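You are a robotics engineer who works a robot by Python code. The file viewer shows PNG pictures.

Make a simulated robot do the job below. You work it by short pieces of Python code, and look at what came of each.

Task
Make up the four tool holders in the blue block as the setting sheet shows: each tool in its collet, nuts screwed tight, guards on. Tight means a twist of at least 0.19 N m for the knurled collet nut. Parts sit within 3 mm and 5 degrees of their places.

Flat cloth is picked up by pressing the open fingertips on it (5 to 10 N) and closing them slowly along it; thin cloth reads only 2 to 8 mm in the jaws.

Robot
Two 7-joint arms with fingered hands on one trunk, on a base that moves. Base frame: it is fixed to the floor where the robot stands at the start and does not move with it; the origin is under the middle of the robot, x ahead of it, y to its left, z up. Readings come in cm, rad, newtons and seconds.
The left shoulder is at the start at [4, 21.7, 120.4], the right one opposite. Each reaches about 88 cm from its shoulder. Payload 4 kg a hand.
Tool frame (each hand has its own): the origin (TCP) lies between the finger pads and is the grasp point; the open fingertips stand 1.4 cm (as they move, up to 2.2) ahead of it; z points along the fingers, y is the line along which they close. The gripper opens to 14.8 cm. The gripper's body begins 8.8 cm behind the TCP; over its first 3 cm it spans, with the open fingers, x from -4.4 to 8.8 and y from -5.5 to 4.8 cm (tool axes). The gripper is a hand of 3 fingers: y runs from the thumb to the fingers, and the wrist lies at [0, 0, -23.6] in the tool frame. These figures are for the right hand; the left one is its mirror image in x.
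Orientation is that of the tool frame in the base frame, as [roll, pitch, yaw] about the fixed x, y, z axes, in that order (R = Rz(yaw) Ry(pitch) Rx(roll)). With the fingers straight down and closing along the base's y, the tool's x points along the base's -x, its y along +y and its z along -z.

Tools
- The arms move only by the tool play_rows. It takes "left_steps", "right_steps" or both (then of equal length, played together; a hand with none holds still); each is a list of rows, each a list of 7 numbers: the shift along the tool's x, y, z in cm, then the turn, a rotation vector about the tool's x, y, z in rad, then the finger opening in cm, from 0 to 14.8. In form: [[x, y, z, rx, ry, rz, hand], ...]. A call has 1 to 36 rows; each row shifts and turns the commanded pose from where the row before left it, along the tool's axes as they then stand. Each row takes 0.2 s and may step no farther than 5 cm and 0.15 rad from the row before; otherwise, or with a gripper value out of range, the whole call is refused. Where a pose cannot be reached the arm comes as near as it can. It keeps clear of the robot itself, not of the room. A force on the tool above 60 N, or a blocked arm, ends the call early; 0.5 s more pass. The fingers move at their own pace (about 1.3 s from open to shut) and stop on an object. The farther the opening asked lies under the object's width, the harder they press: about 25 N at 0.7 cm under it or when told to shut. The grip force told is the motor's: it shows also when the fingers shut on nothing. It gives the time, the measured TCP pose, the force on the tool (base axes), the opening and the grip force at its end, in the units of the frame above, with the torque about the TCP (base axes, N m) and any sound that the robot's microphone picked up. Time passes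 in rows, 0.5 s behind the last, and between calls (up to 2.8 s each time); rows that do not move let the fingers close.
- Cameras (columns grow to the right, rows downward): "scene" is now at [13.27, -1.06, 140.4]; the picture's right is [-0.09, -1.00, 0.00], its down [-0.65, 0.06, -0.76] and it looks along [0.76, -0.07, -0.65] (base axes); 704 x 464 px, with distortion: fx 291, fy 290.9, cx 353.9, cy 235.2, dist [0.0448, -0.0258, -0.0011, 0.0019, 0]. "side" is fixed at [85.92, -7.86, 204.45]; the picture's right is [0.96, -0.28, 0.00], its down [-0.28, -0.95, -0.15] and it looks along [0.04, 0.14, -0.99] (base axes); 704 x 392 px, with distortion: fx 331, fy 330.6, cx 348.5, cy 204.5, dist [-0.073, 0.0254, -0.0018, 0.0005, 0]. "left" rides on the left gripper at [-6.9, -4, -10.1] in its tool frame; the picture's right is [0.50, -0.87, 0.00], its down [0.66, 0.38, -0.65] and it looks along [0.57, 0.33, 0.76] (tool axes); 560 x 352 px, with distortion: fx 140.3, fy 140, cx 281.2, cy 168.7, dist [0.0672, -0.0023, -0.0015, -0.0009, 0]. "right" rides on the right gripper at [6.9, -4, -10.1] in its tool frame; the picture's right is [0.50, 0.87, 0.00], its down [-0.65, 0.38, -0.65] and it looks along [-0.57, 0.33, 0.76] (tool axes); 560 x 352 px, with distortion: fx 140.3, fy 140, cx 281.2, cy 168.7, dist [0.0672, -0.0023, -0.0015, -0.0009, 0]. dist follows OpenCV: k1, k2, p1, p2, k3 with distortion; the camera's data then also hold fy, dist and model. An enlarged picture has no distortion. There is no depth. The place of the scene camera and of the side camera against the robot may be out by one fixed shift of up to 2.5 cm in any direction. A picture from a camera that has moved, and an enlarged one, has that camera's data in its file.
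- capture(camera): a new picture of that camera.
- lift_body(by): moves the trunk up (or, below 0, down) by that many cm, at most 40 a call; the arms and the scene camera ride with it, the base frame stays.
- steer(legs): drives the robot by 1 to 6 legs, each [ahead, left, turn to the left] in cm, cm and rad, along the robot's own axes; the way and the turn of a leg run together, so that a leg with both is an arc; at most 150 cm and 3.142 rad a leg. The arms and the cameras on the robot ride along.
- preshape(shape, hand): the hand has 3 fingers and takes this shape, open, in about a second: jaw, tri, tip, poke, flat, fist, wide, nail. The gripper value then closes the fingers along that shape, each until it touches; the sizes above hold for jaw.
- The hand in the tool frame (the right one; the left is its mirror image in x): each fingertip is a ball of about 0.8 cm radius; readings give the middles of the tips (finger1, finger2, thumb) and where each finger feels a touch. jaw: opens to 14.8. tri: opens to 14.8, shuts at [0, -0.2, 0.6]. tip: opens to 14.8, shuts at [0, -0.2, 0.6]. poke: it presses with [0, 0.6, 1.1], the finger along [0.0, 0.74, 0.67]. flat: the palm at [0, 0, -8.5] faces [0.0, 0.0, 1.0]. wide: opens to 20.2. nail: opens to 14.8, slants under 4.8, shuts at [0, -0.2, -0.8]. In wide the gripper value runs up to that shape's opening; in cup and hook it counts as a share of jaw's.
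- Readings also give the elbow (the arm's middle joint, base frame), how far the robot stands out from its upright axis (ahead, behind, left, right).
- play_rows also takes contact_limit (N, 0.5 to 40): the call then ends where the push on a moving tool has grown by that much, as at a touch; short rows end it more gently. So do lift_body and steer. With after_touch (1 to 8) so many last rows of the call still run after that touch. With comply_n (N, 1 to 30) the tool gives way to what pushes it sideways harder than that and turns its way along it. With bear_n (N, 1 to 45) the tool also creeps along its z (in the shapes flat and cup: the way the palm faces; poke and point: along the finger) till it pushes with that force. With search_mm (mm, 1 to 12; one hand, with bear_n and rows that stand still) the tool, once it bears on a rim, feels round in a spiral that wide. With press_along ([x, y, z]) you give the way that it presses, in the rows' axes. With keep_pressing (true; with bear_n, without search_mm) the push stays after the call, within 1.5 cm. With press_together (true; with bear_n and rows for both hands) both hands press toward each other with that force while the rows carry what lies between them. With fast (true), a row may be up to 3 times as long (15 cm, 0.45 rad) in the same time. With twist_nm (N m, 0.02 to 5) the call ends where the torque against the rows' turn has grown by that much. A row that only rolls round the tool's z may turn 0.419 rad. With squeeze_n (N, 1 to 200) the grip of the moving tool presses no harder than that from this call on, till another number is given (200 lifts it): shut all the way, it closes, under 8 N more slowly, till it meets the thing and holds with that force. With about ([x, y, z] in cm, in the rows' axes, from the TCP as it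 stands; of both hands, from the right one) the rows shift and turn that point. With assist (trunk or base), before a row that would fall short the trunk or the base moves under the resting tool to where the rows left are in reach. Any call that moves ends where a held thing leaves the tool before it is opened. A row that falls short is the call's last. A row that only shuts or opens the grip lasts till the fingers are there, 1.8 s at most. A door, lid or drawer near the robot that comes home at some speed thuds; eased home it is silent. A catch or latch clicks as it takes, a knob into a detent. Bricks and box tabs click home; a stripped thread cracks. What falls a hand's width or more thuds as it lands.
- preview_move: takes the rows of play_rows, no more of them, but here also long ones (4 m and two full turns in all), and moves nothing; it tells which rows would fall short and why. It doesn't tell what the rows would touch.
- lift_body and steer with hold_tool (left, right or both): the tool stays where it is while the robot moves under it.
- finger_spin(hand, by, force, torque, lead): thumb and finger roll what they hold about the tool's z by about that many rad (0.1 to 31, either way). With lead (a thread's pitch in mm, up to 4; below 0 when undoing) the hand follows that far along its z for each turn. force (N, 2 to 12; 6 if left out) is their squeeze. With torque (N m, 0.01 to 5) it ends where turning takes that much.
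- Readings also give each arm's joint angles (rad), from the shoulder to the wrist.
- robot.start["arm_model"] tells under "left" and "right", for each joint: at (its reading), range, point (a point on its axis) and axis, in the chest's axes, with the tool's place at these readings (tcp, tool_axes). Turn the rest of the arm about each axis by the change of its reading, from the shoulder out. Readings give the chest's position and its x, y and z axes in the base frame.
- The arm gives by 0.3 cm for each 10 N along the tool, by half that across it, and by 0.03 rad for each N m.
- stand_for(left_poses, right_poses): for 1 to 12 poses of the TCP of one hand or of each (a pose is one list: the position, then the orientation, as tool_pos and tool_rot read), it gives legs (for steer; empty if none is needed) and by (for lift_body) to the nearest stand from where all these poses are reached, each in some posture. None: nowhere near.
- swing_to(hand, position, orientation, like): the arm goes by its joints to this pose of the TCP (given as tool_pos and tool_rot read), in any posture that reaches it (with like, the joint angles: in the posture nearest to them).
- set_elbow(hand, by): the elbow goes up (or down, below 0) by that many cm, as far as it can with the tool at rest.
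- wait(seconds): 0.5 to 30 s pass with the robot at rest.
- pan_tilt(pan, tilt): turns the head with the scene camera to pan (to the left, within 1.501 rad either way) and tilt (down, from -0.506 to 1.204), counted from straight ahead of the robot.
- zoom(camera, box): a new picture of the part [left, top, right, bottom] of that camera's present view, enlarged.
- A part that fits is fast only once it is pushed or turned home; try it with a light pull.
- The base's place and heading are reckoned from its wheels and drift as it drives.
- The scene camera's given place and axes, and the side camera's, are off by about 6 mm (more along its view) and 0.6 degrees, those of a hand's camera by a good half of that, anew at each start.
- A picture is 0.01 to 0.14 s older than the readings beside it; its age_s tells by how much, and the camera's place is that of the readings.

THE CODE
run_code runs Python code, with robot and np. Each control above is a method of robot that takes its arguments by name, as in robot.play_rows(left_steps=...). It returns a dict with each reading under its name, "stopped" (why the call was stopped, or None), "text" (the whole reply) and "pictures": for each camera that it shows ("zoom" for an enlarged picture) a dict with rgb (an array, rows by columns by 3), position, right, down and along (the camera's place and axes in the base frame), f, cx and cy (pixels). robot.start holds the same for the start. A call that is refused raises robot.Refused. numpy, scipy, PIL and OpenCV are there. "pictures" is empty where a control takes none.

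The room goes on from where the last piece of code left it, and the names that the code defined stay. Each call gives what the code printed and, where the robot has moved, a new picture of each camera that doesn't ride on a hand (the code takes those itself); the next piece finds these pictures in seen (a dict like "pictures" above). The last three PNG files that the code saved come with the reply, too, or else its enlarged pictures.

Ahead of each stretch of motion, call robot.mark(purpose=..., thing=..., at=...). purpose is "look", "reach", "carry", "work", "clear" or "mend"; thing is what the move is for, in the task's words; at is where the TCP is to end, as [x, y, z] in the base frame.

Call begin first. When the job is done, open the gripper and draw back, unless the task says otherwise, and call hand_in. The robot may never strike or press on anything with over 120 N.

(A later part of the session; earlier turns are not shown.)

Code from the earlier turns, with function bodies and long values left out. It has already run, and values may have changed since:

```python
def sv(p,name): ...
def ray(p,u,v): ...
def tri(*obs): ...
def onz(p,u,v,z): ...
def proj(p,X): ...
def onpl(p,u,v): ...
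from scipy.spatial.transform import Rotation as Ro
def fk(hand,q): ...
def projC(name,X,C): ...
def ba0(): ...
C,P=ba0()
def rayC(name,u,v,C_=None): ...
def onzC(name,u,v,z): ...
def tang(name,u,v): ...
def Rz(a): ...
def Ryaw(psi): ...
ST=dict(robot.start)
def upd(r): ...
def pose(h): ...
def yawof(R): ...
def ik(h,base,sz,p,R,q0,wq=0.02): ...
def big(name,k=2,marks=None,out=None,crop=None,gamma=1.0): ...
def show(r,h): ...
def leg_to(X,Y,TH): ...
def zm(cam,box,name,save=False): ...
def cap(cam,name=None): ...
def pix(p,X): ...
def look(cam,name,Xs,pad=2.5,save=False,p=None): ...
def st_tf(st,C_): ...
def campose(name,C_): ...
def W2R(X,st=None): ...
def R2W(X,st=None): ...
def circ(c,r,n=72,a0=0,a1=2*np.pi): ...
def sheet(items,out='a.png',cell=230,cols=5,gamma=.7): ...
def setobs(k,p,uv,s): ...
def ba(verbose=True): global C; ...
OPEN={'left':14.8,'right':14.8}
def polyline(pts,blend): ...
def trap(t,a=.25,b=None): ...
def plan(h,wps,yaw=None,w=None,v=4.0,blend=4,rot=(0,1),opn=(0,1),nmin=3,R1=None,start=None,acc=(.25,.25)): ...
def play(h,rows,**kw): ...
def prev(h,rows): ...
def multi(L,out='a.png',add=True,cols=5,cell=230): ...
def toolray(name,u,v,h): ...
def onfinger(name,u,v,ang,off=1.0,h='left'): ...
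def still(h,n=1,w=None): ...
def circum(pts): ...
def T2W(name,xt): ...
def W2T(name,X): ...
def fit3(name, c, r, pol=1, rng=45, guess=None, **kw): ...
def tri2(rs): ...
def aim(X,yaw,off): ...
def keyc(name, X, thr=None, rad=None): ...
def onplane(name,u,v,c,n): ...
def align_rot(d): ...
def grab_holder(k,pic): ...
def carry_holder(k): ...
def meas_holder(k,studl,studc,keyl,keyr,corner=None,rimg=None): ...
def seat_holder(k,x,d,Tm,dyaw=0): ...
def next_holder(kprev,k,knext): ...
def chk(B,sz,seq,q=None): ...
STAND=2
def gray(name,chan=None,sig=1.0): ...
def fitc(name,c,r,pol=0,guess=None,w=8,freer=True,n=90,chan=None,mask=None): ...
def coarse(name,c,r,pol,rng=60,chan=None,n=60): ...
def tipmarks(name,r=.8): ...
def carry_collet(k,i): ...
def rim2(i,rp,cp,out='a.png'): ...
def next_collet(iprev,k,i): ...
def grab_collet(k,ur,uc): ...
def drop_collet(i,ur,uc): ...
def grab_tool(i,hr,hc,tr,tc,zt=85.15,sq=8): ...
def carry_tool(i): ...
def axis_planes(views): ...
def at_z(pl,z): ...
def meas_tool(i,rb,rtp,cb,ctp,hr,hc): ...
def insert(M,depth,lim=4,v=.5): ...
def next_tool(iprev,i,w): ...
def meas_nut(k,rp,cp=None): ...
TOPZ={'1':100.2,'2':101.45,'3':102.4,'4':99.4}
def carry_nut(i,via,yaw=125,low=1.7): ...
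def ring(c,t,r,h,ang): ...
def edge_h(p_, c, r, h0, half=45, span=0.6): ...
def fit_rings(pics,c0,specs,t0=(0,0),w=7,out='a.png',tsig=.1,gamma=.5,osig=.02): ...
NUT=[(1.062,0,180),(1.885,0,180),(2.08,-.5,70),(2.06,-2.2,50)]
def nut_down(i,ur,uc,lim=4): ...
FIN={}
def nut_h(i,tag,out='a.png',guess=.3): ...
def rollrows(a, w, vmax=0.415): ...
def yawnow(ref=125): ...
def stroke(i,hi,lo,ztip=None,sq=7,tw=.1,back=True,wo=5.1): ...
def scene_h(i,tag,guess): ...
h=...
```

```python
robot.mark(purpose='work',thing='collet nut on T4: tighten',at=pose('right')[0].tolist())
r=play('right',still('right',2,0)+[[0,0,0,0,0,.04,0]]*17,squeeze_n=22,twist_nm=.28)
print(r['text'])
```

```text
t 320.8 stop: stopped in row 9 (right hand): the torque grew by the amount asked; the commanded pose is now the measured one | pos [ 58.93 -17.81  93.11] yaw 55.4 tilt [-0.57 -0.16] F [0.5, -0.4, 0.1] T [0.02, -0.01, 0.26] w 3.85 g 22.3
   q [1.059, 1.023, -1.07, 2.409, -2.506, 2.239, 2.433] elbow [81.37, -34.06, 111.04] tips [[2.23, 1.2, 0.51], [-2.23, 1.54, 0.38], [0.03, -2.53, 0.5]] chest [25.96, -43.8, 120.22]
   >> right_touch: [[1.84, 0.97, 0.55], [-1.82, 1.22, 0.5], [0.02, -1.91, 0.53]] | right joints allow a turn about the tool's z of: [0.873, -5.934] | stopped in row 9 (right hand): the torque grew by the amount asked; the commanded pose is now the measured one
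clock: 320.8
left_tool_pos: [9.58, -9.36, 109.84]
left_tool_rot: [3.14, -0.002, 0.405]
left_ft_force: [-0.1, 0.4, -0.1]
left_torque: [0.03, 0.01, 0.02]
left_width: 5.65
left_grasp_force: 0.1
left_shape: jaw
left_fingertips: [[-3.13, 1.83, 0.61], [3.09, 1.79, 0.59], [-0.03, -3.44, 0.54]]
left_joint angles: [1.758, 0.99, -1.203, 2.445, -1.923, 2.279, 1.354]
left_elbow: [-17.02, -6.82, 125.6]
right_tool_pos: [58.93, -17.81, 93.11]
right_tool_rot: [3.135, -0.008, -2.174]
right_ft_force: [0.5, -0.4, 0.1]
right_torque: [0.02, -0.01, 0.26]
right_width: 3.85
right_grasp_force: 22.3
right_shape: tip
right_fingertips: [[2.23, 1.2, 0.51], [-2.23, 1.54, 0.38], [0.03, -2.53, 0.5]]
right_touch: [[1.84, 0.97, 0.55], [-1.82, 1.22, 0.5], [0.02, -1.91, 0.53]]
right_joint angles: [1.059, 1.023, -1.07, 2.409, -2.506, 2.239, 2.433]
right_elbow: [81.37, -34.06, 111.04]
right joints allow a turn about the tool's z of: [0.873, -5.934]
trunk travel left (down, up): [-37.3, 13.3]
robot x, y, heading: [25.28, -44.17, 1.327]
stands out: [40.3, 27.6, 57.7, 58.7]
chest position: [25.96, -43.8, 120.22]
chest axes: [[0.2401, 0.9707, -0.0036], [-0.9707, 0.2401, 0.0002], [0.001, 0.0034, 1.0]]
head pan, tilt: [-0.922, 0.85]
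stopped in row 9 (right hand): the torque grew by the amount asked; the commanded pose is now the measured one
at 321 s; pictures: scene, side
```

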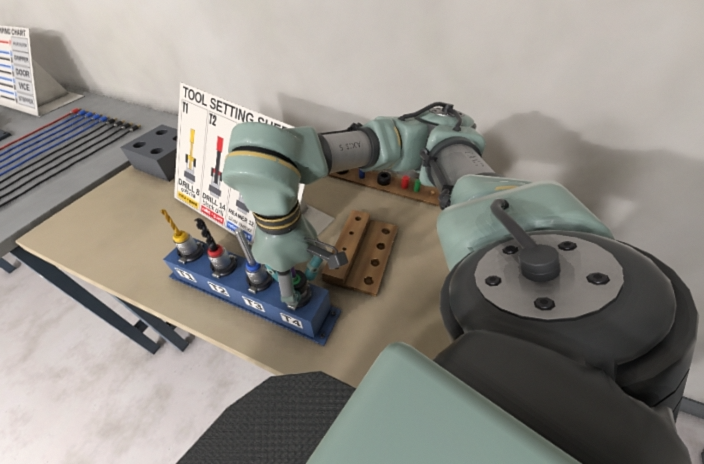

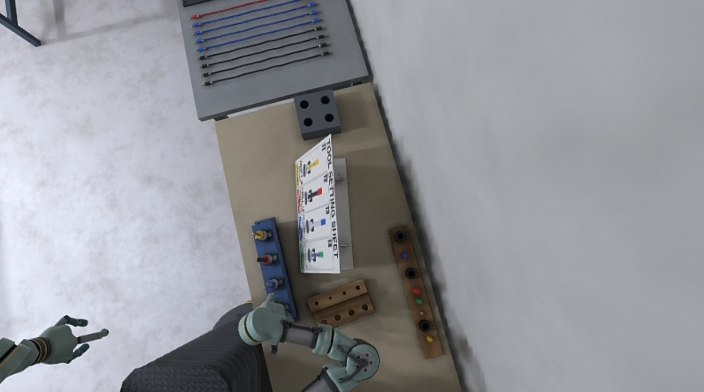

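```python
r=play('right',[[0,0,0,0,0,.025,0]]*2+still('right',2,0))
look('right','rq4e',[W2R(P['K4'])],3.2,True)
```

```text
t 322.5 stop: None | pos [ 58.91 -17.84  93.09] yaw 53.1 tilt [-0.68  0.01] F [0.1, 1.5, 2.5] T [0.02, 0.0, 0.36] w 3.88 g 22.5
   q [1.051, 1.023, -1.059, 2.409, -2.51, 2.246, 2.471] elbow [81.27, -33.8, 111.05] tips [[2.18, 1.39, 0.54], [-2.24, 1.36, 0.46], [0.03, -2.53, 0.5]] chest [25.95, -43.8, 120.22]
   >> right_touch: [[1.75, 1.1, 0.54], [-1.95, 1.18, 0.5], [0.09, -2.03, 0.54]] | right joints allow a turn about the tool's z of: [0.873, -5.934]
at 322 s; pictures: scene, side, rq4e.png
```

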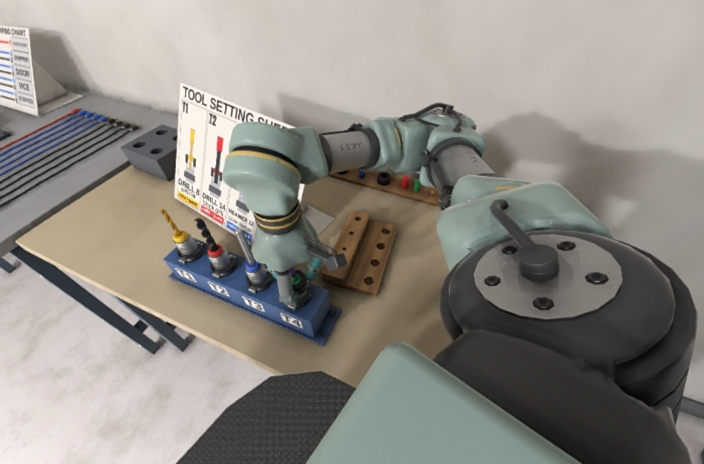

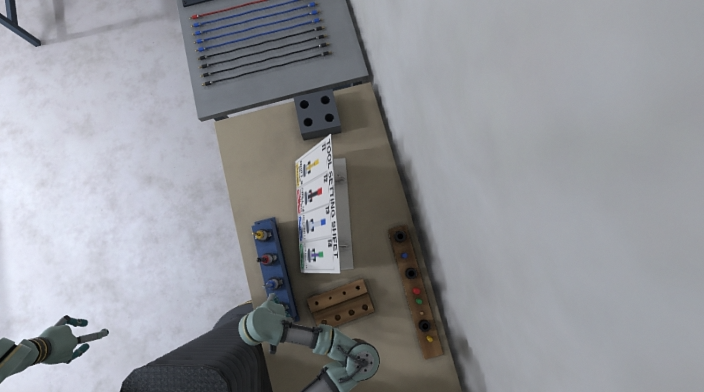

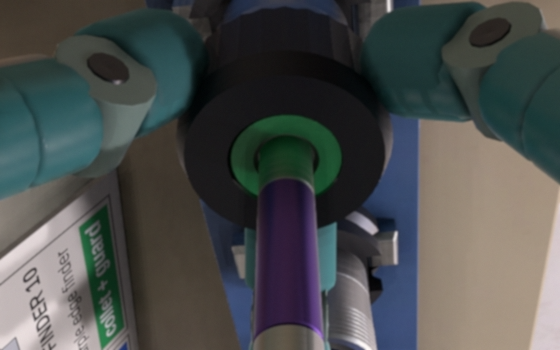

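```python
def goto_nut(iprev,k,i,yaw,via,w=5.3):
    p,R=pose('right');n=W2R(P[k]);tg=aim([n[0],n[1],n[2]+3.7],yaw,[0,-.05,0]);zc=max(TOPZ[iprev]+3.2,102.8)
    robot.mark(purpose='clear',thing='collet nut on T'+iprev,at=[p[0],p[1],zc])
    play('right',still('right',1,w))
    robot.mark(purpose='reach',thing='collet nut for T'+i,at=[tg[0],tg[1],n[2]])
    rows=plan('right',[[p[0],p[1],zc]]+[[v[0],v[1],v[2] or zc] for v in via]+[[tg[0]-1,tg[1],93],tg],yaw=yaw,rot=(.25,.8),v=4,blend=[1.5]+[10]*len(via)+[4],acc=(.3,.35))
    t=prev('right',rows);assert 'every row is in reach' in t
    play('right',rows)
    look('right','rn_'+k,[n],3.5,True);look('scene','cn_'+k,[n],5,True)
goto_nut('4','nutC','3',38,[[75,-30,None]])
K=W2R(P['K4']);look('scene','cx_4',[K+[0,0,-4],K+[0,0,5]],3,True)
```

```text
t 323.7 stop: None | pos [ 58.92 -17.61  92.99] yaw 52.5 tilt [-0.66 -0.14] F [0.2, 0.2, -0.7] T [0.0, 0.02, -0.02] w 5.33 g 0.0
   q [1.047, 1.021, -1.059, 2.405, -2.513, 2.246, 2.478] elbow [81.27, -33.8, 111.05] tips [[3.02, 1.74, 0.47], [-3.05, 1.8, 0.62], [-0.01, -3.37, 0.58]] chest [25.95, -43.82, 120.22]
   >> right joints allow a turn about the tool's z of: [0.873, -5.934]
preview(25 rows): every row is in reach
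right fingertips at the last pose, as now bent (base frame): [[101.9, -37.9, 86.4], [106.6, -34.2, 86.4], [107.5, -40.2, 86.4]]
t 329.8 stop: None | pos [105.44 -37.58  86.83] yaw 38.0 tilt [0.07 0.1 ] F [-0.6, -0.8, 0.6] T [0.0, -0.01, 0.01] w 5.39 g 0.0
   q [0.874, 1.625, -1.321, 1.07, -1.719, 1.415, 1.232] elbow [83.83, -53.15, 120.26] tips [[3.02, 1.74, 0.47], [-3.05, 1.8, 0.62], [-0.01, -3.37, 0.58]] chest [26.06, -43.92, 119.85]
   >> right joints allow a turn about the tool's z of: [1.745, -4.189]
at 330 s; pictures: scene, side, rn_nutC.png, cn_nutC.png, cx_4.png
```

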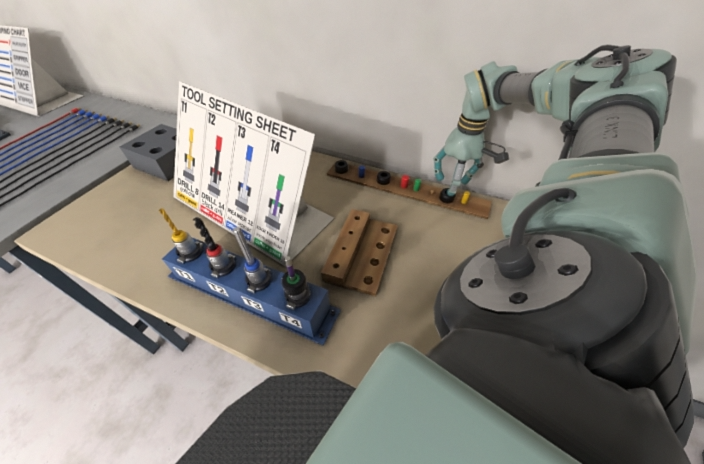

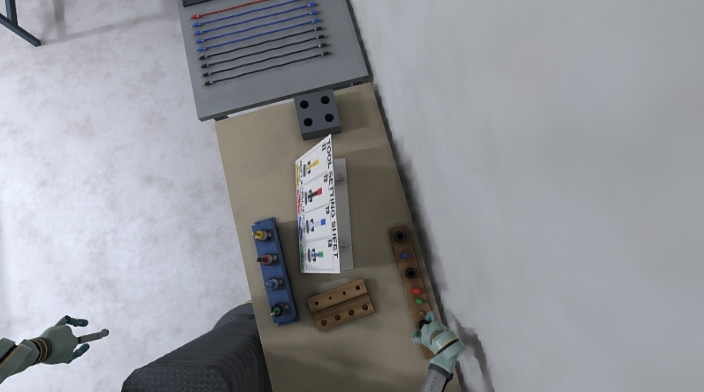

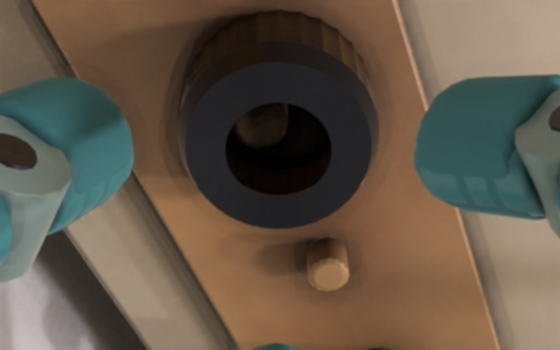

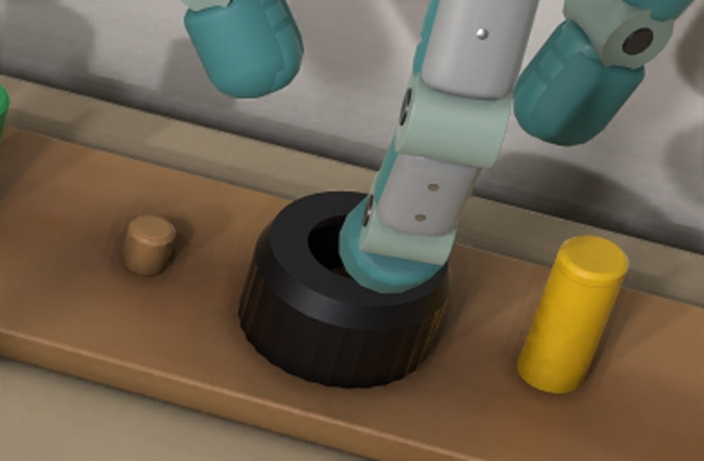

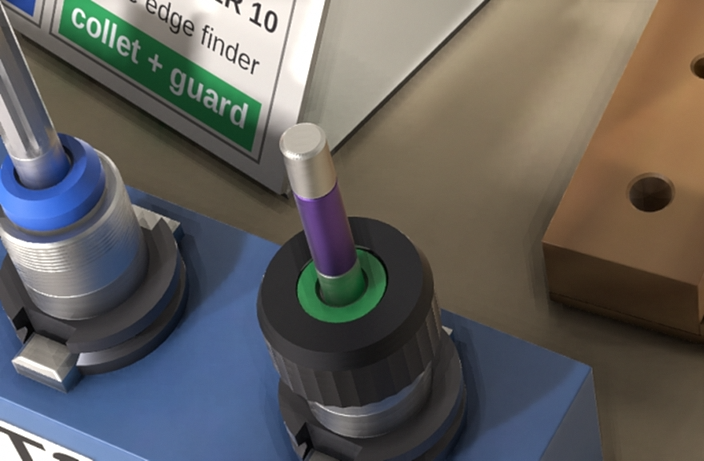

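```python
def grab_nut(k,yaw,ztool):
    rp,cp='rn_'+k,'cn_'+k
    cs_,t,q=fit_rings([rp],P[k],NUT,w=14,out='a.png',tsig=.005);x=cs_[0];print('hand 3-D',np.round(x-P[k],2),round(q,2))
    xh=onzC(rp,*projC(rp,x,C),(x[2]+P[k][2])/2);assert q>.7 and np.linalg.norm(xh-P[k])<.6
    c=W2R(xh);tg=aim([c[0],c[1],c[2]+ztool],yaw,[0,-.05,0])
    play('right',plan('right',[tg],yaw=yaw,v=1.4,nmin=4)+still('right',1,0),squeeze_n=10)
    print(circum(ST['right_touch']));look('right','rn2_'+k,[c],3.3)
    cs_,t,q=fit_rings(['rn2_'+k],xh,NUT,w=12,out='b.png');print('held',np.round(W2T('rn2_'+k,cs_[0]),2),np.round(np.degrees(t),1),round(q,2))
grab_nut('nutC',38,-.15)
```

```text
hand 3-D [-0.13 -0.11 -0.06] 0.92
t 332.2 stop: None | pos [105.12 -37.51  83.05] yaw 38.0 tilt [0.02 0.06] F [-0.5, 0.9, -0.1] T [0.01, 0.01, 0.01] w 4.01 g 9.1
   q [0.82, 1.576, -1.374, 1.03, -1.62, 1.297, 1.251] elbow [83.9, -51.8, 118.42] tips [[2.11, 1.17, 0.57], [-2.52, 1.37, 0.6], [-0.02, -3.09, 0.57]] chest [26.04, -43.92, 119.85]
   >> right_touch: [[1.49, 0.84, 0.55], [-1.93, 0.96, 0.59], [0.02, -2.29, 0.58]] | right joints allow a turn about the tool's z of: [1.745, -4.189]
(array([-0.26, -0.25]), 2.06)
held [-0.36 -0.22 -0.05] [-0.3  0.2] 0.95
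at 332 s; pictures: scene, side, a.png, b.png
```

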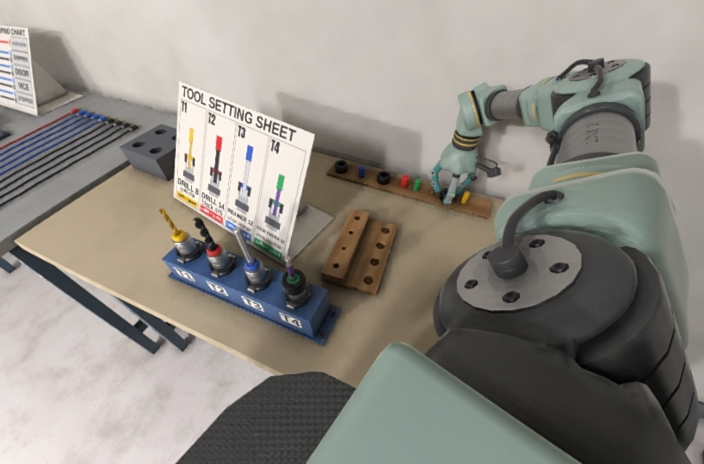

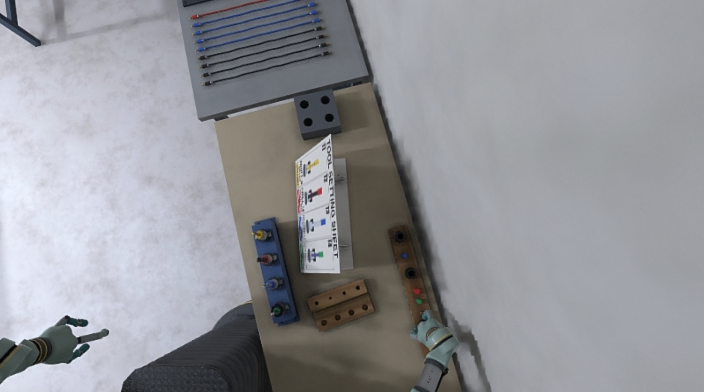

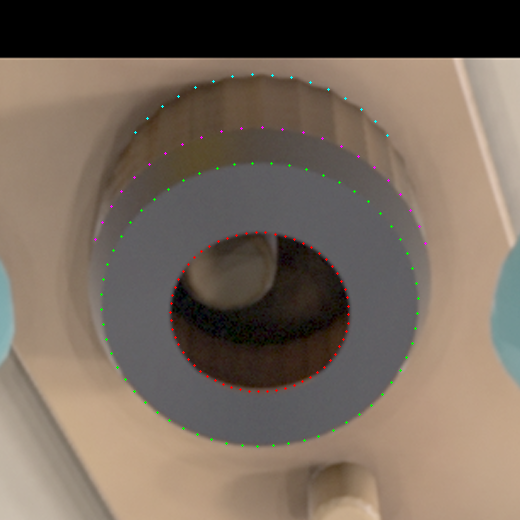

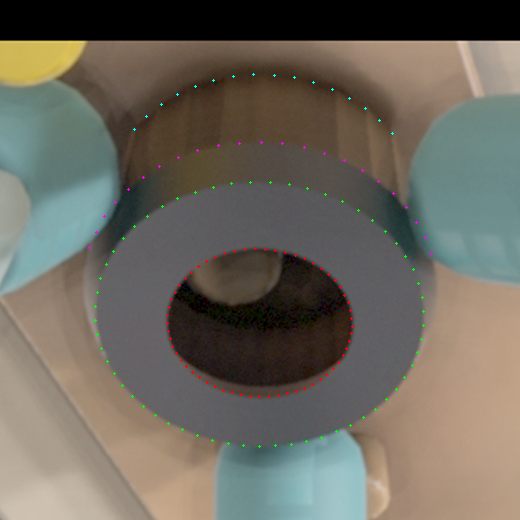

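```python
def carry_nut(i,via,off,yaw=160,low=2.2,lift=8):
    p,R=pose('right');T=W2R(P['K'+i]);tg=aim([T[0],T[1],TOPZ[i]+low+1.1],yaw,[off[0],off[1],0]);zc=tg[2]+1.5
    robot.mark(purpose='carry',thing='collet nut onto T'+i,at=[tg[0],tg[1],94.2])
    via=[[v[0],v[1],v[2] if v[2] else zc] for v in via]
    rows=plan('right',[[p[0],p[1],p[2]+lift]]+via+[[tg[0],tg[1],max(zc,via[-1][2])],tg],yaw=yaw,v=4.2,blend=[3.5]+[10]*len(via)+[1.4],rot=(.28,.95),acc=(.35,.3))
    t=prev('right',rows);assert 'every row is in reach' in t
    play('right',rows);p,R=pose('right');print(ST.get('right_touch'))
    look('right','rm_'+i,[T,p+[0,0,1]],2.6,True);look('scene','cm_'+i,[T+[0,0,.5],p+[0,0,1]],3.3,True)
carry_nut('3',[[90,-32,101],[70,-22,None]],[-.28,-.22])
```

```text
preview(27 rows): every row is in reach
right fingertips at the last pose, as now bent (base frame): [[60.8, -11.4, 105.0], [56.4, -10.0, 105.0], [60.3, -6.6, 105.0]]
t 338.9 stop: None | pos [ 59.21  -9.62 105.74] yaw 160.1 tilt [-0.04  0.05] F [0.0, 0.5, -0.9] T [0.0, -0.02, 0.0] w 3.97 g 10.0
   q [1.56, 0.88, -1.227, 2.084, -2.304, 2.374, 0.44] elbow [79.23, -27.13, 120.97] tips [[2.0, 1.26, 0.48], [-2.28, 1.33, 0.47], [0.01, -2.87, 0.48]] chest [25.98, -43.72, 120.04]
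   >> right_touch: [[1.51, 0.94, 0.55], [-1.96, 0.94, 0.57], [-0.01, -2.28, 0.61]] | right joints allow a turn about the tool's z of: [2.967, -3.665]
[[1.51, 0.94, 0.55], [-1.96, 0.94, 0.57], [-0.01, -2.28, 0.61]]
at 339 s; pictures: scene, side, rm_3.png, cm_3.png
```

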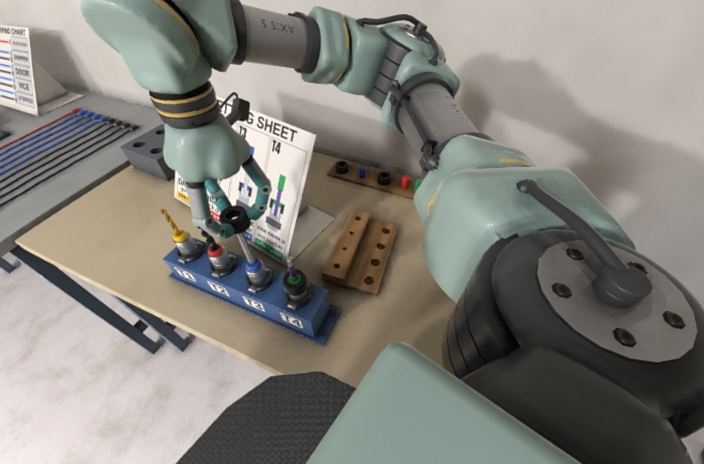

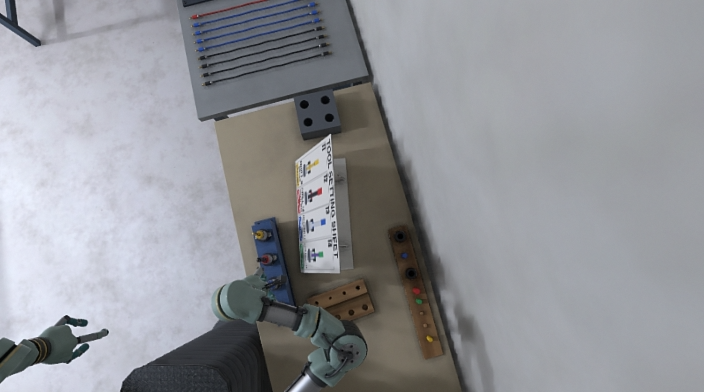

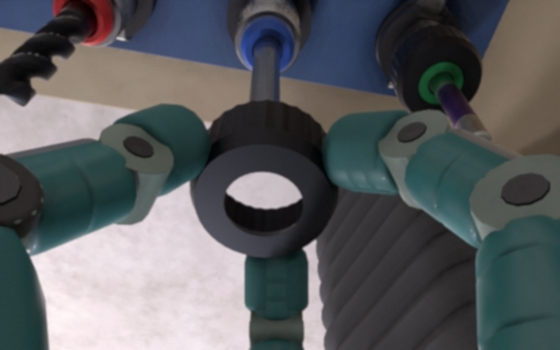

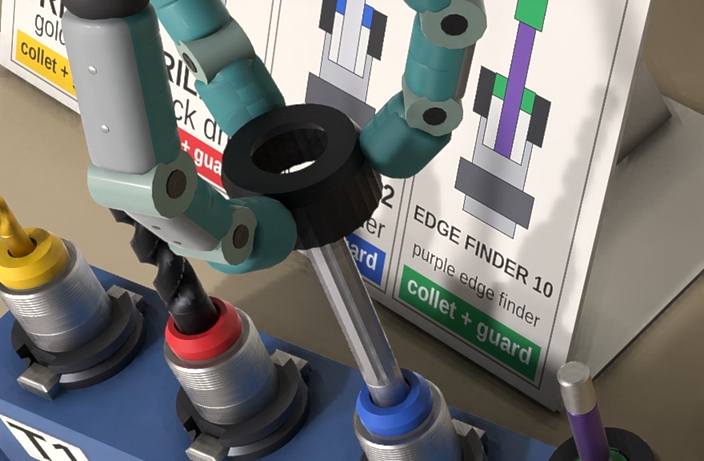

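```python
def nut_down(i,off,lim=4):
    rp,cp='rm_'+i,'cm_'+i
    cs_,t,q=fit_rings([rp,cp],T2W(rp,off),NUT,w=11)
    n_,e=tri2([rayC(rp,*projC(rp,cs_[0],C)),rayC(cp,*projC(cp,cs_[1],C))]);n_=(n_+cs_[0])/2;k_=P['K'+i]+[0,.05,0]
    nt=W2T(rp,n_);print('nut tool',np.round(nt,2),'tilt',np.round(np.degrees(t),2),round(q,2),'to axis',np.round(k_-n_,2))
    assert q>.7 and np.abs(np.degrees(t)).max()<4
    p,R=pose('right');Rs,_=st_tf(STAND,C);d=np.array([t[0],t[1],1]);Q=align_rot(Rs.T@d/np.linalg.norm(d)) if np.linalg.norm(t)>.015 else np.eye(3)
    fin=W2R(k_)+Q@(p-W2R(n_));Rn=Q@R;y=np.degrees(yawof(Rn));print('TCP when flush',np.round(fin,2))
    play('right',plan('right',[[fin[0],fin[1],p[2]-1.2],fin+[0,0,2.2]],yaw=y,R1=Rn,v=1.7,blend=.6,rot=(0,.4),acc=(.3,.15)))
    p,R=pose('right');print('xy off',np.round((p-fin)[:2],2))
    play('right',plan('right',[fin+[0,0,1.5],fin+[0,0,.25]],R1=R,v=.3,blend=.3,acc=(.01,.01)),contact_limit=lim)
    print('nut top over collet top',round(pose('right')[0][2]-fin[2],2));return fin,nt
FIN['3'],nt=nut_down('3',[-.3,-.2,0])
p,R=pose('right');zm('right',[215,120,345,300],'rp_3',True);n_=nut_h('3','3a','b.png',.55)
```

```text
nut tool [-0.13 -0.33  0.14] tilt [0.85 0.8 ] 0.93 to axis [ -0.15   0.09 -11.92]
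TCP when flush [59.06 -9.54 93.81]
t 341.0 stop: None | pos [59.14 -9.48 96.03] yaw 160.0 tilt [0.76 0.92] F [0.0, 0.5, -0.6] T [0.01, 0.01, -0.01] w 3.97 g 9.9
   q [1.328, 0.897, -1.262, 2.145, -2.426, 2.183, 0.555] elbow [79.74, -28.22, 114.88] tips [[2.0, 1.26, 0.48], [-2.28, 1.33, 0.47], [0.01, -2.87, 0.48]] chest [25.98, -43.72, 120.04]
   >> right_touch: [[1.47, 0.8, 0.55], [-1.84, 1.0, 0.47], [0.04, -2.25, 0.63]] | right joints allow a turn about the tool's z of: [2.793, -3.84]
xy off [0.08 0.06]
t 343.2 stop: stopped in row 7 (right hand): the force on the tool changed by as much as was asked; the commanded pose now lies on the row's line, as far along as the tool got | pos [59.09 -9.55 94.3 ] yaw 160.0 tilt [0.65 0.96] F [0.9, 0.8, 0.2] T [0.03, 0.03, 0.01] w 3.98 g 10.6
   q [1.288, 0.895, -1.271, 2.143, -2.449, 2.149, 0.569] elbow [79.38, -28.55, 113.83] tips [[2.06, 1.08, 0.5], [-2.28, 1.33, 0.47], [0.01, -2.87, 0.48]] chest [25.99, -43.7, 120.03]
   >> right_touch: [[1.45, 0.85, 0.49], [-1.89, 0.98, 0.58], [0.0, -2.42, 0.57]] | right joints allow a turn about the tool's z of: [2.793, -3.84] | stopped in row 7 (right hand): the force on the tool changed by as much as was asked; the commanded pose now lies on the row's line, as far along as the tool got
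nut top over collet top 0.49
nut top - collet top: two views [-0.05  0.11  0.57] scene on axis 0.574 tilt [ 0.  -0.2] 0.85 tool [-0.23 -0.36  0.07]
at 343 s; pictures: scene, side, a.png, rp_3.png, b.png
```

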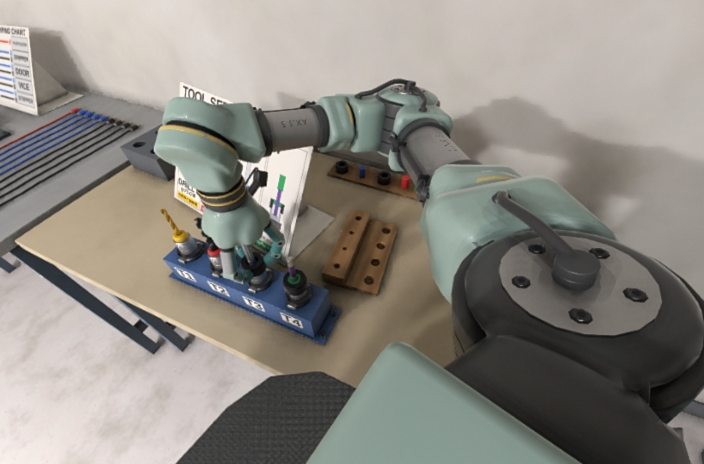

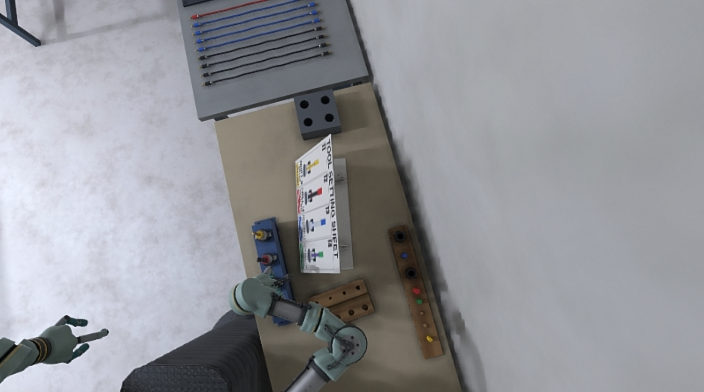

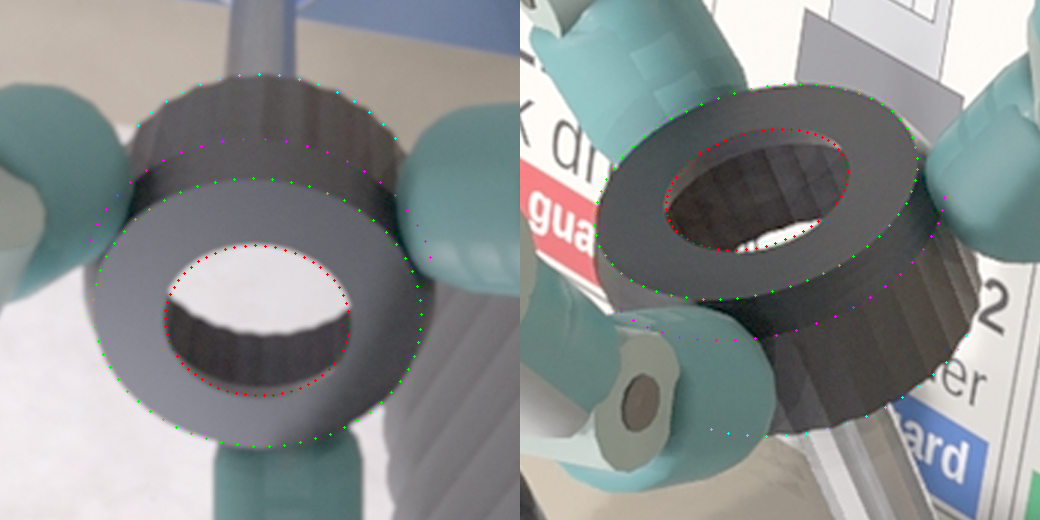

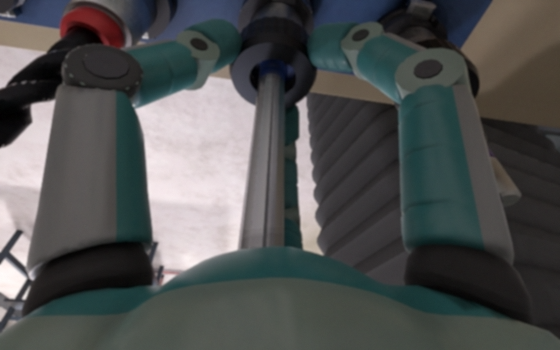

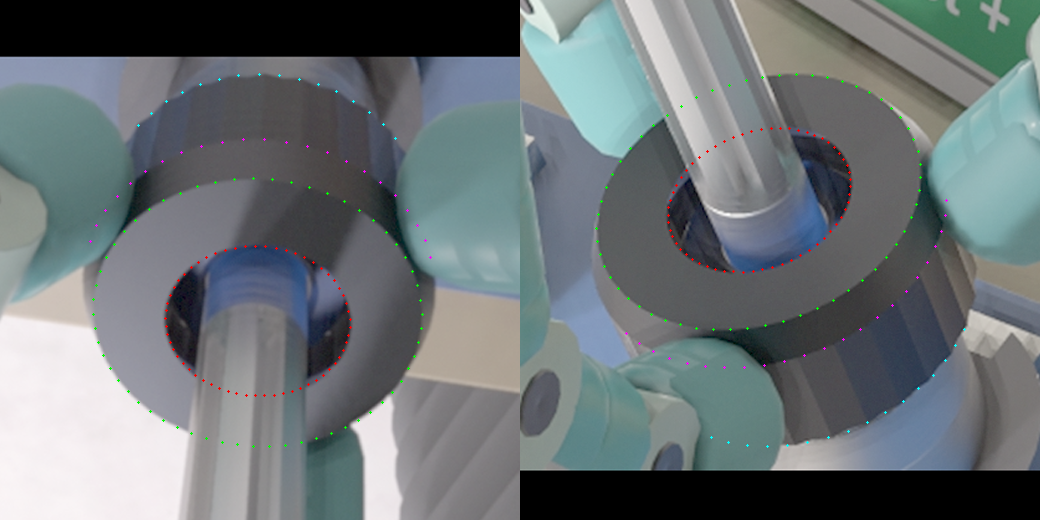

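```python
def rows_from(poses,w):
    return [[float(x) for x in list(Ra.T@(pb-pa))+list(Ro.from_matrix(Ra.T@Rb).as_rotvec())+[w]] for (pa,Ra),(pb,Rb) in zip(poses[:-1],poses[1:])]
def start_thread(nt,to,dz=-.1):
    p,R=pose('right');c=p+R@np.array(nt);a=np.radians(to-yawnow(180));N=int(np.ceil(abs(a)/.148/.85))
    u=trap(np.arange(N+1)/N,.12);ps=[(c+Rz(a*k)@(p-c)+[0,0,dz*k],Rz(a*k)@R) for k in u]
    return play('right',rows_from(ps,0),twist_nm=.15)
def stroke2(i,hi,lo,z,cxy=None,sq=7,tw=.1,wo=5.1):
    p,R=pose('right');y=yawnow((hi+lo)/2);c=W2R(P['K'+i]+[0,.07,0]) if cxy is None else cxy
    rows=still('right',1,wo)
    fix=rows_from([(p,R),(np.array([c[0],c[1],z]),Ryaw(np.radians(y)))],wo)
    d=np.array(fix[0][:6])
    if np.linalg.norm(d[:2])<.17 and np.linalg.norm(d[3:6])<.008: fix=[[0,0,fix[0][2],0,0,0,wo]] if abs(d[2])>.04 else []
    rows+=fix+rollrows(np.radians(y-hi),wo)+still('right',1,0)+rollrows(np.radians(hi-lo),0)
    return play('right',rows,squeeze_n=sq,twist_nm=tw)
robot.mark(purpose='work',thing='collet nut on T3: screw down',at=[59.05,-9.2,94.1])
r=start_thread([-.22,-.3,0],70);h=scene_h('3','3b',.55)
r=stroke2('3',335,70,94.2);h=scene_h('3','3b',h-.1)
```

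```text
t 346.4 stop: None | pos [58.55 -9.24 94.29] yaw 69.9 tilt [ 1.07 -1.  ] F [1.4, 1.7, 0.9] T [0.01, -0.03, 0.07] w 3.94 g 10.4
   q [1.227, 0.85, -1.187, 2.115, -2.534, 2.281, 2.056] elbow [78.73, -27.23, 112.38] tips [[2.0, 1.2, 0.6], [-2.28, 1.33, 0.47], [0.01, -2.87, 0.48]] chest [25.94, -43.74, 120.03]
   >> right_touch: [[1.53, 0.69, 0.63], [-1.88, 0.97, 0.59], [-0.01, -2.22, 0.57]] | right joints allow a turn about the tool's z of: [1.222, -5.411]
   nut top over collet (scene) 0.47 0.89
t 354.5 stop: None | pos [59.09 -9.31 94.02] yaw 69.7 tilt [-0.01  0.25] F [-1.3, 3.5, 0.0] T [0.07, 0.05, 0.04] w 3.85 g 7.0
   q [1.203, 0.876, -1.161, 2.119, -2.519, 2.241, 2.059] elbow [79.14, -28.44, 112.31] tips [[2.29, 1.33, 0.62], [-2.3, 1.25, 0.56], [0.02, -2.64, 0.52]] chest [25.92, -43.71, 120.02]
   >> right_touch: [[1.78, 1.08, 0.61], [-1.81, 1.04, 0.66], [0.14, -2.16, 0.53]] | right joints allow a turn about the tool's z of: [1.222, -5.411]
   nut top over collet (scene) 0.408 0.81
at 355 s; pictures: scene, side, a.png
```

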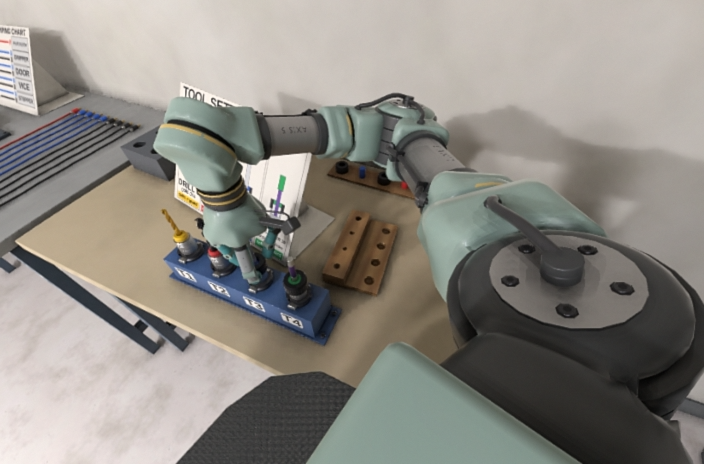

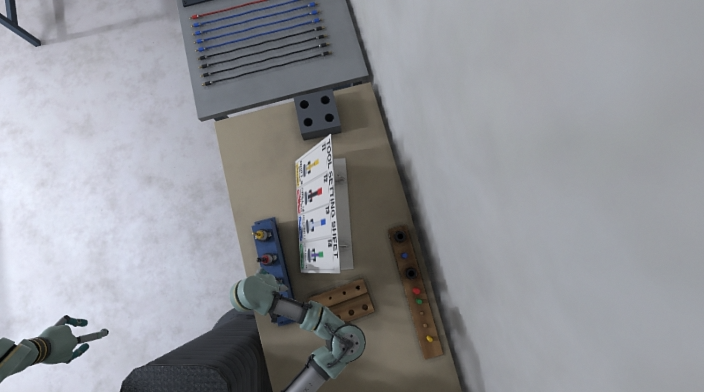

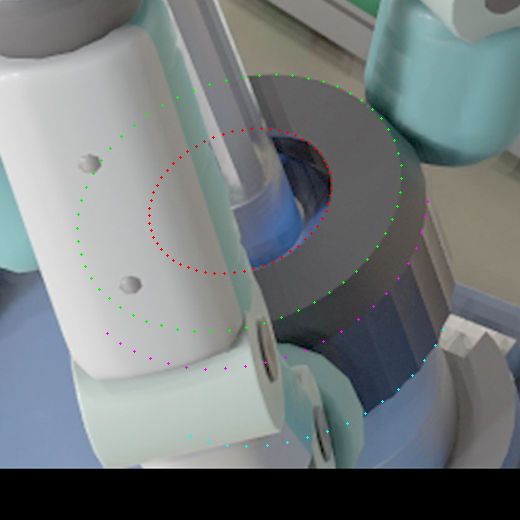

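```python
for n_ in range(3):
    r=stroke2('3',335,70,94.1);h=scene_h('3','3b',h-.11)
    if r['stopped'] or abs(r['right_torque'][2])>.11 or r['right_ft_force'][2]>5: break
look('right','rq3c',[W2R(P['K3'])],3.2,True)
```

```text
t 362.7 stop: None | pos [59.09 -9.22 94.16] yaw 70.0 tilt [0.08 0.15] F [-0.1, 2.3, 0.9] T [0.0, -0.03, 0.07] w 3.56 g 6.3
   q [1.208, 0.876, -1.166, 2.117, -2.515, 2.239, 2.053] elbow [79.08, -28.14, 112.31] tips [[2.43, 1.38, 0.54], [-2.26, 1.47, 0.64], [-0.01, -2.49, 0.59]] chest [25.95, -43.73, 120.03]
   >> right_touch: [[1.95, 1.13, 0.55], [-1.79, 1.14, 0.62], [0.03, -2.03, 0.61]] | right joints allow a turn about the tool's z of: [1.222, -5.411]
   nut top over collet (scene) 0.264 0.89
t 371.0 stop: None | pos [59.16 -9.13 94.17] yaw 69.7 tilt [0.17 0.18] F [-2.0, 2.7, -0.4] T [0.01, 0.04, 0.08] w 3.54 g 6.4
   q [1.208, 0.874, -1.166, 2.119, -2.522, 2.244, 2.058] elbow [78.91, -28.11, 112.1] tips [[2.35, 1.41, 0.74], [-2.25, 1.26, 0.59], [-0.01, -2.57, 0.51]] chest [25.91, -43.71, 120.03]
   >> right_touch: [[1.98, 0.99, 0.67], [-1.86, 1.05, 0.56], [0.01, -2.18, 0.71]] | right joints allow a turn about the tool's z of: [1.222, -5.411]
   nut top over collet (scene) 0.168 0.87
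t 379.1 stop: None | pos [59.18 -9.26 93.94] yaw 70.3 tilt [0.16 0.19] F [0.9, 2.6, 0.0] T [-0.01, 0.04, 0.05] w 3.61 g 5.1
   q [1.246, 0.881, -1.211, 2.115, -2.477, 2.199, 2.08] elbow [79.29, -28.04, 112.99] tips [[2.37, 1.5, 0.56], [-2.26, 1.33, 0.64], [-0.02, -2.54, 0.56]] chest [26.01, -43.71, 119.9]
   >> right_touch: [[1.94, 1.1, 0.68], [-1.82, 1.03, 0.58], [0.07, -1.93, 0.66]] | right joints allow a turn about the tool's z of: [1.222, -5.411]
   nut top over collet (scene) 0.032 0.77
at 379 s; pictures: scene, side, a.png, rq3c.png
```

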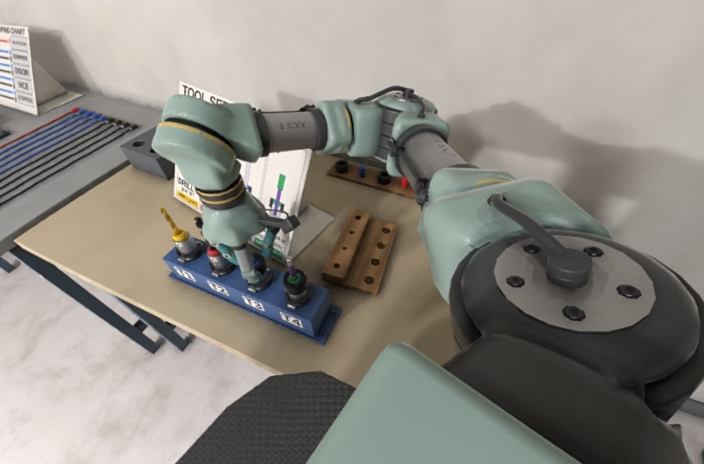

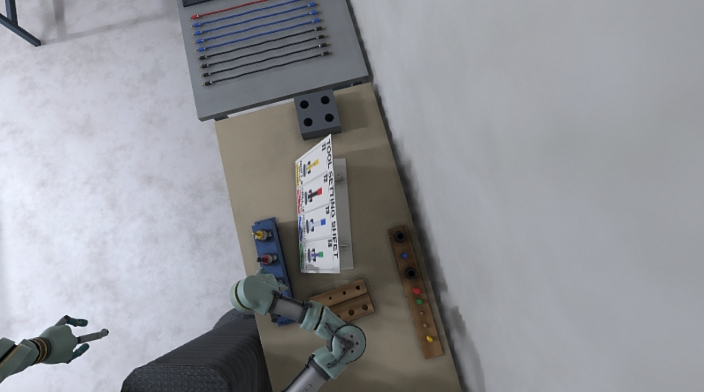

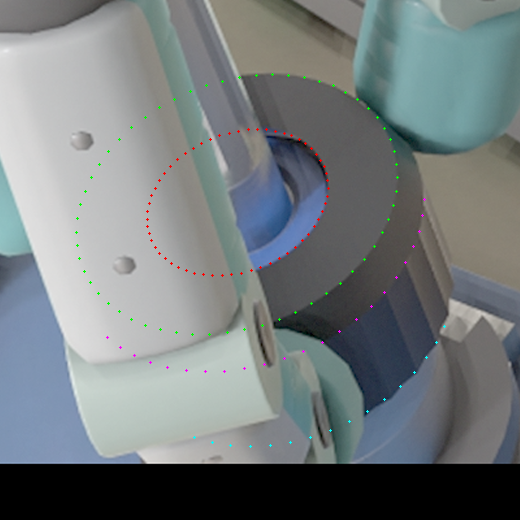

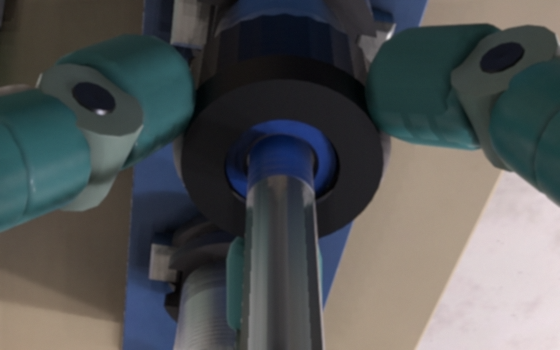

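```python
r=stroke2('3',335,70,94.0)
look('right','rq3c',[W2R(P['K3'])],3.2,True)
```

```text
t 387.1 stop: None | pos [59.15 -9.24 94.1 ] yaw 69.8 tilt [0.03 0.35] F [1.2, 2.8, 0.0] T [0.03, -0.05, 0.05] w 3.44 g 7.2
   q [1.234, 0.88, -1.192, 2.121, -2.494, 2.22, 2.077] elbow [79.3, -28.25, 112.88] tips [[2.14, 1.27, 0.49], [-2.24, 1.28, 0.45], [-0.14, -2.42, 0.67]] chest [26.01, -43.69, 119.9]
   >> right_touch: [[1.68, 1.12, 0.62], [-1.74, 1.05, 0.81], [-0.12, -1.82, 0.72]] | right joints allow a turn about the tool's z of: [1.222, -5.411]
at 387 s; pictures: scene, side, rq3c.png
```

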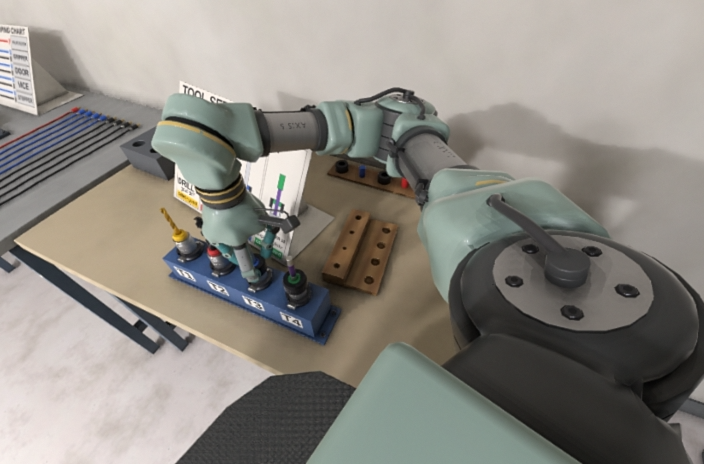

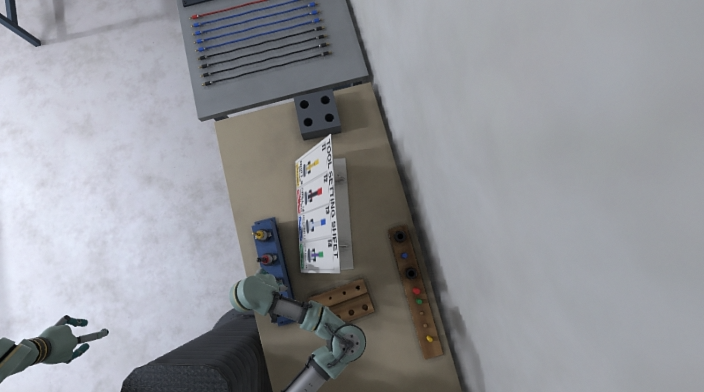

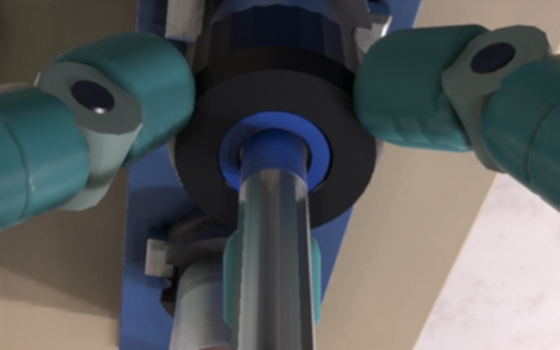

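```python
play('right',still('right',1,5.1)+rollrows(np.radians(70-185),5.1))
play('right',[[0,0,.1,0,0,0,5.1]]*6,contact_limit=2.5)
```

```text
t 390.2 stop: None | pos [58.99 -9.29 93.98] yaw -175.2 tilt [ 0.01 -0.15] F [0.4, 0.2, 0.0] T [0.0, -0.02, -0.04] w 4.91 g 0.0
   q [1.497, 0.911, -1.548, 2.115, -2.241, 1.904, 0.264] elbow [80.19, -27.64, 118.14] tips [[2.87, 1.69, 0.63], [-2.86, 1.6, 0.62], [0.08, -3.31, 0.53]] chest [25.99, -43.75, 119.9]
   >> right joints allow a turn about the tool's z of: [3.142, -3.491]
t 391.8 stop: None | pos [59.17 -9.29 93.59] yaw -175.2 tilt [ 0.07 -0.14] F [0.2, 0.3, 0.8] T [-0.07, -0.01, 0.05] w 4.91 g 0.1
   q [1.487, 0.909, -1.55, 2.114, -2.25, 1.894, 0.269] elbow [79.81, -27.99, 118.18] tips [[2.87, 1.69, 0.63], [-2.86, 1.6, 0.62], [0.08, -3.31, 0.53]] chest [25.99, -43.76, 119.9]
   >> right joints allow a turn about the tool's z of: [3.142, -3.491]
at 392 s; pictures: scene, side
```

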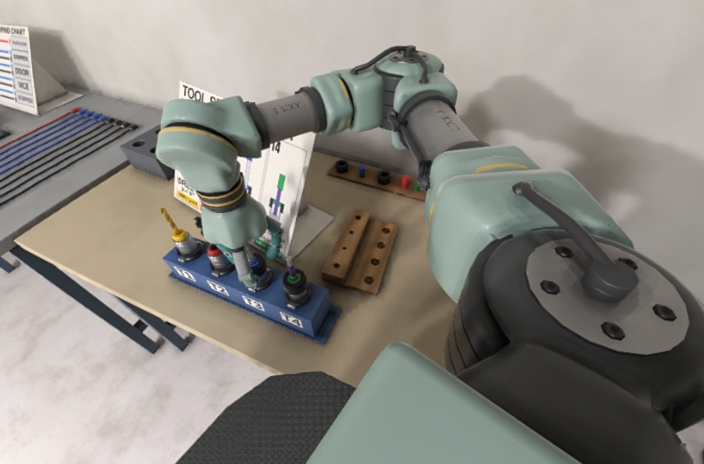

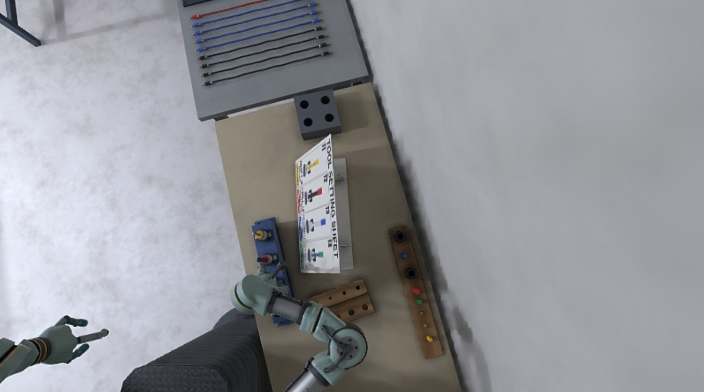

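```python
robot.mark(purpose='work',thing='collet nut on T3: tighten',at=pose('right')[0].tolist())
r=play('right',still('right',2,0)+[[0,0,0,0,0,.06,0]]*33,squeeze_n=22,twist_nm=.30)
look('right','rq3c',[W2R(P['K3'])],3.2,True)
```

```text
t 396.1 stop: stopped in row 11 (right hand): the torque grew by the amount asked; the commanded pose is now the measured one | pos [58.98 -9.15 93.45] yaw 158.1 tilt [-0.06  0.31] F [-1.5, 0.7, 0.9] T [0.01, 0.03, 0.23] w 3.64 g 21.7
   q [1.422, 0.911, -1.47, 2.117, -2.3, 1.951, 0.705] elbow [79.83, -28.31, 116.42] tips [[2.21, 1.23, 0.45], [-2.19, 1.26, 0.6], [-0.01, -2.64, 0.57]] chest [25.96, -43.74, 119.9]
   >> right_touch: [[1.81, 1.0, 0.48], [-1.79, 1.19, 0.63], [-0.04, -2.09, 0.69]] | right joints allow a turn about the tool's z of: [2.793, -4.014] | stopped in row 11 (right hand): the torque grew by the amount asked; the commanded pose is now the measured one
at 396 s; pictures: scene, side, rq3c.png
```

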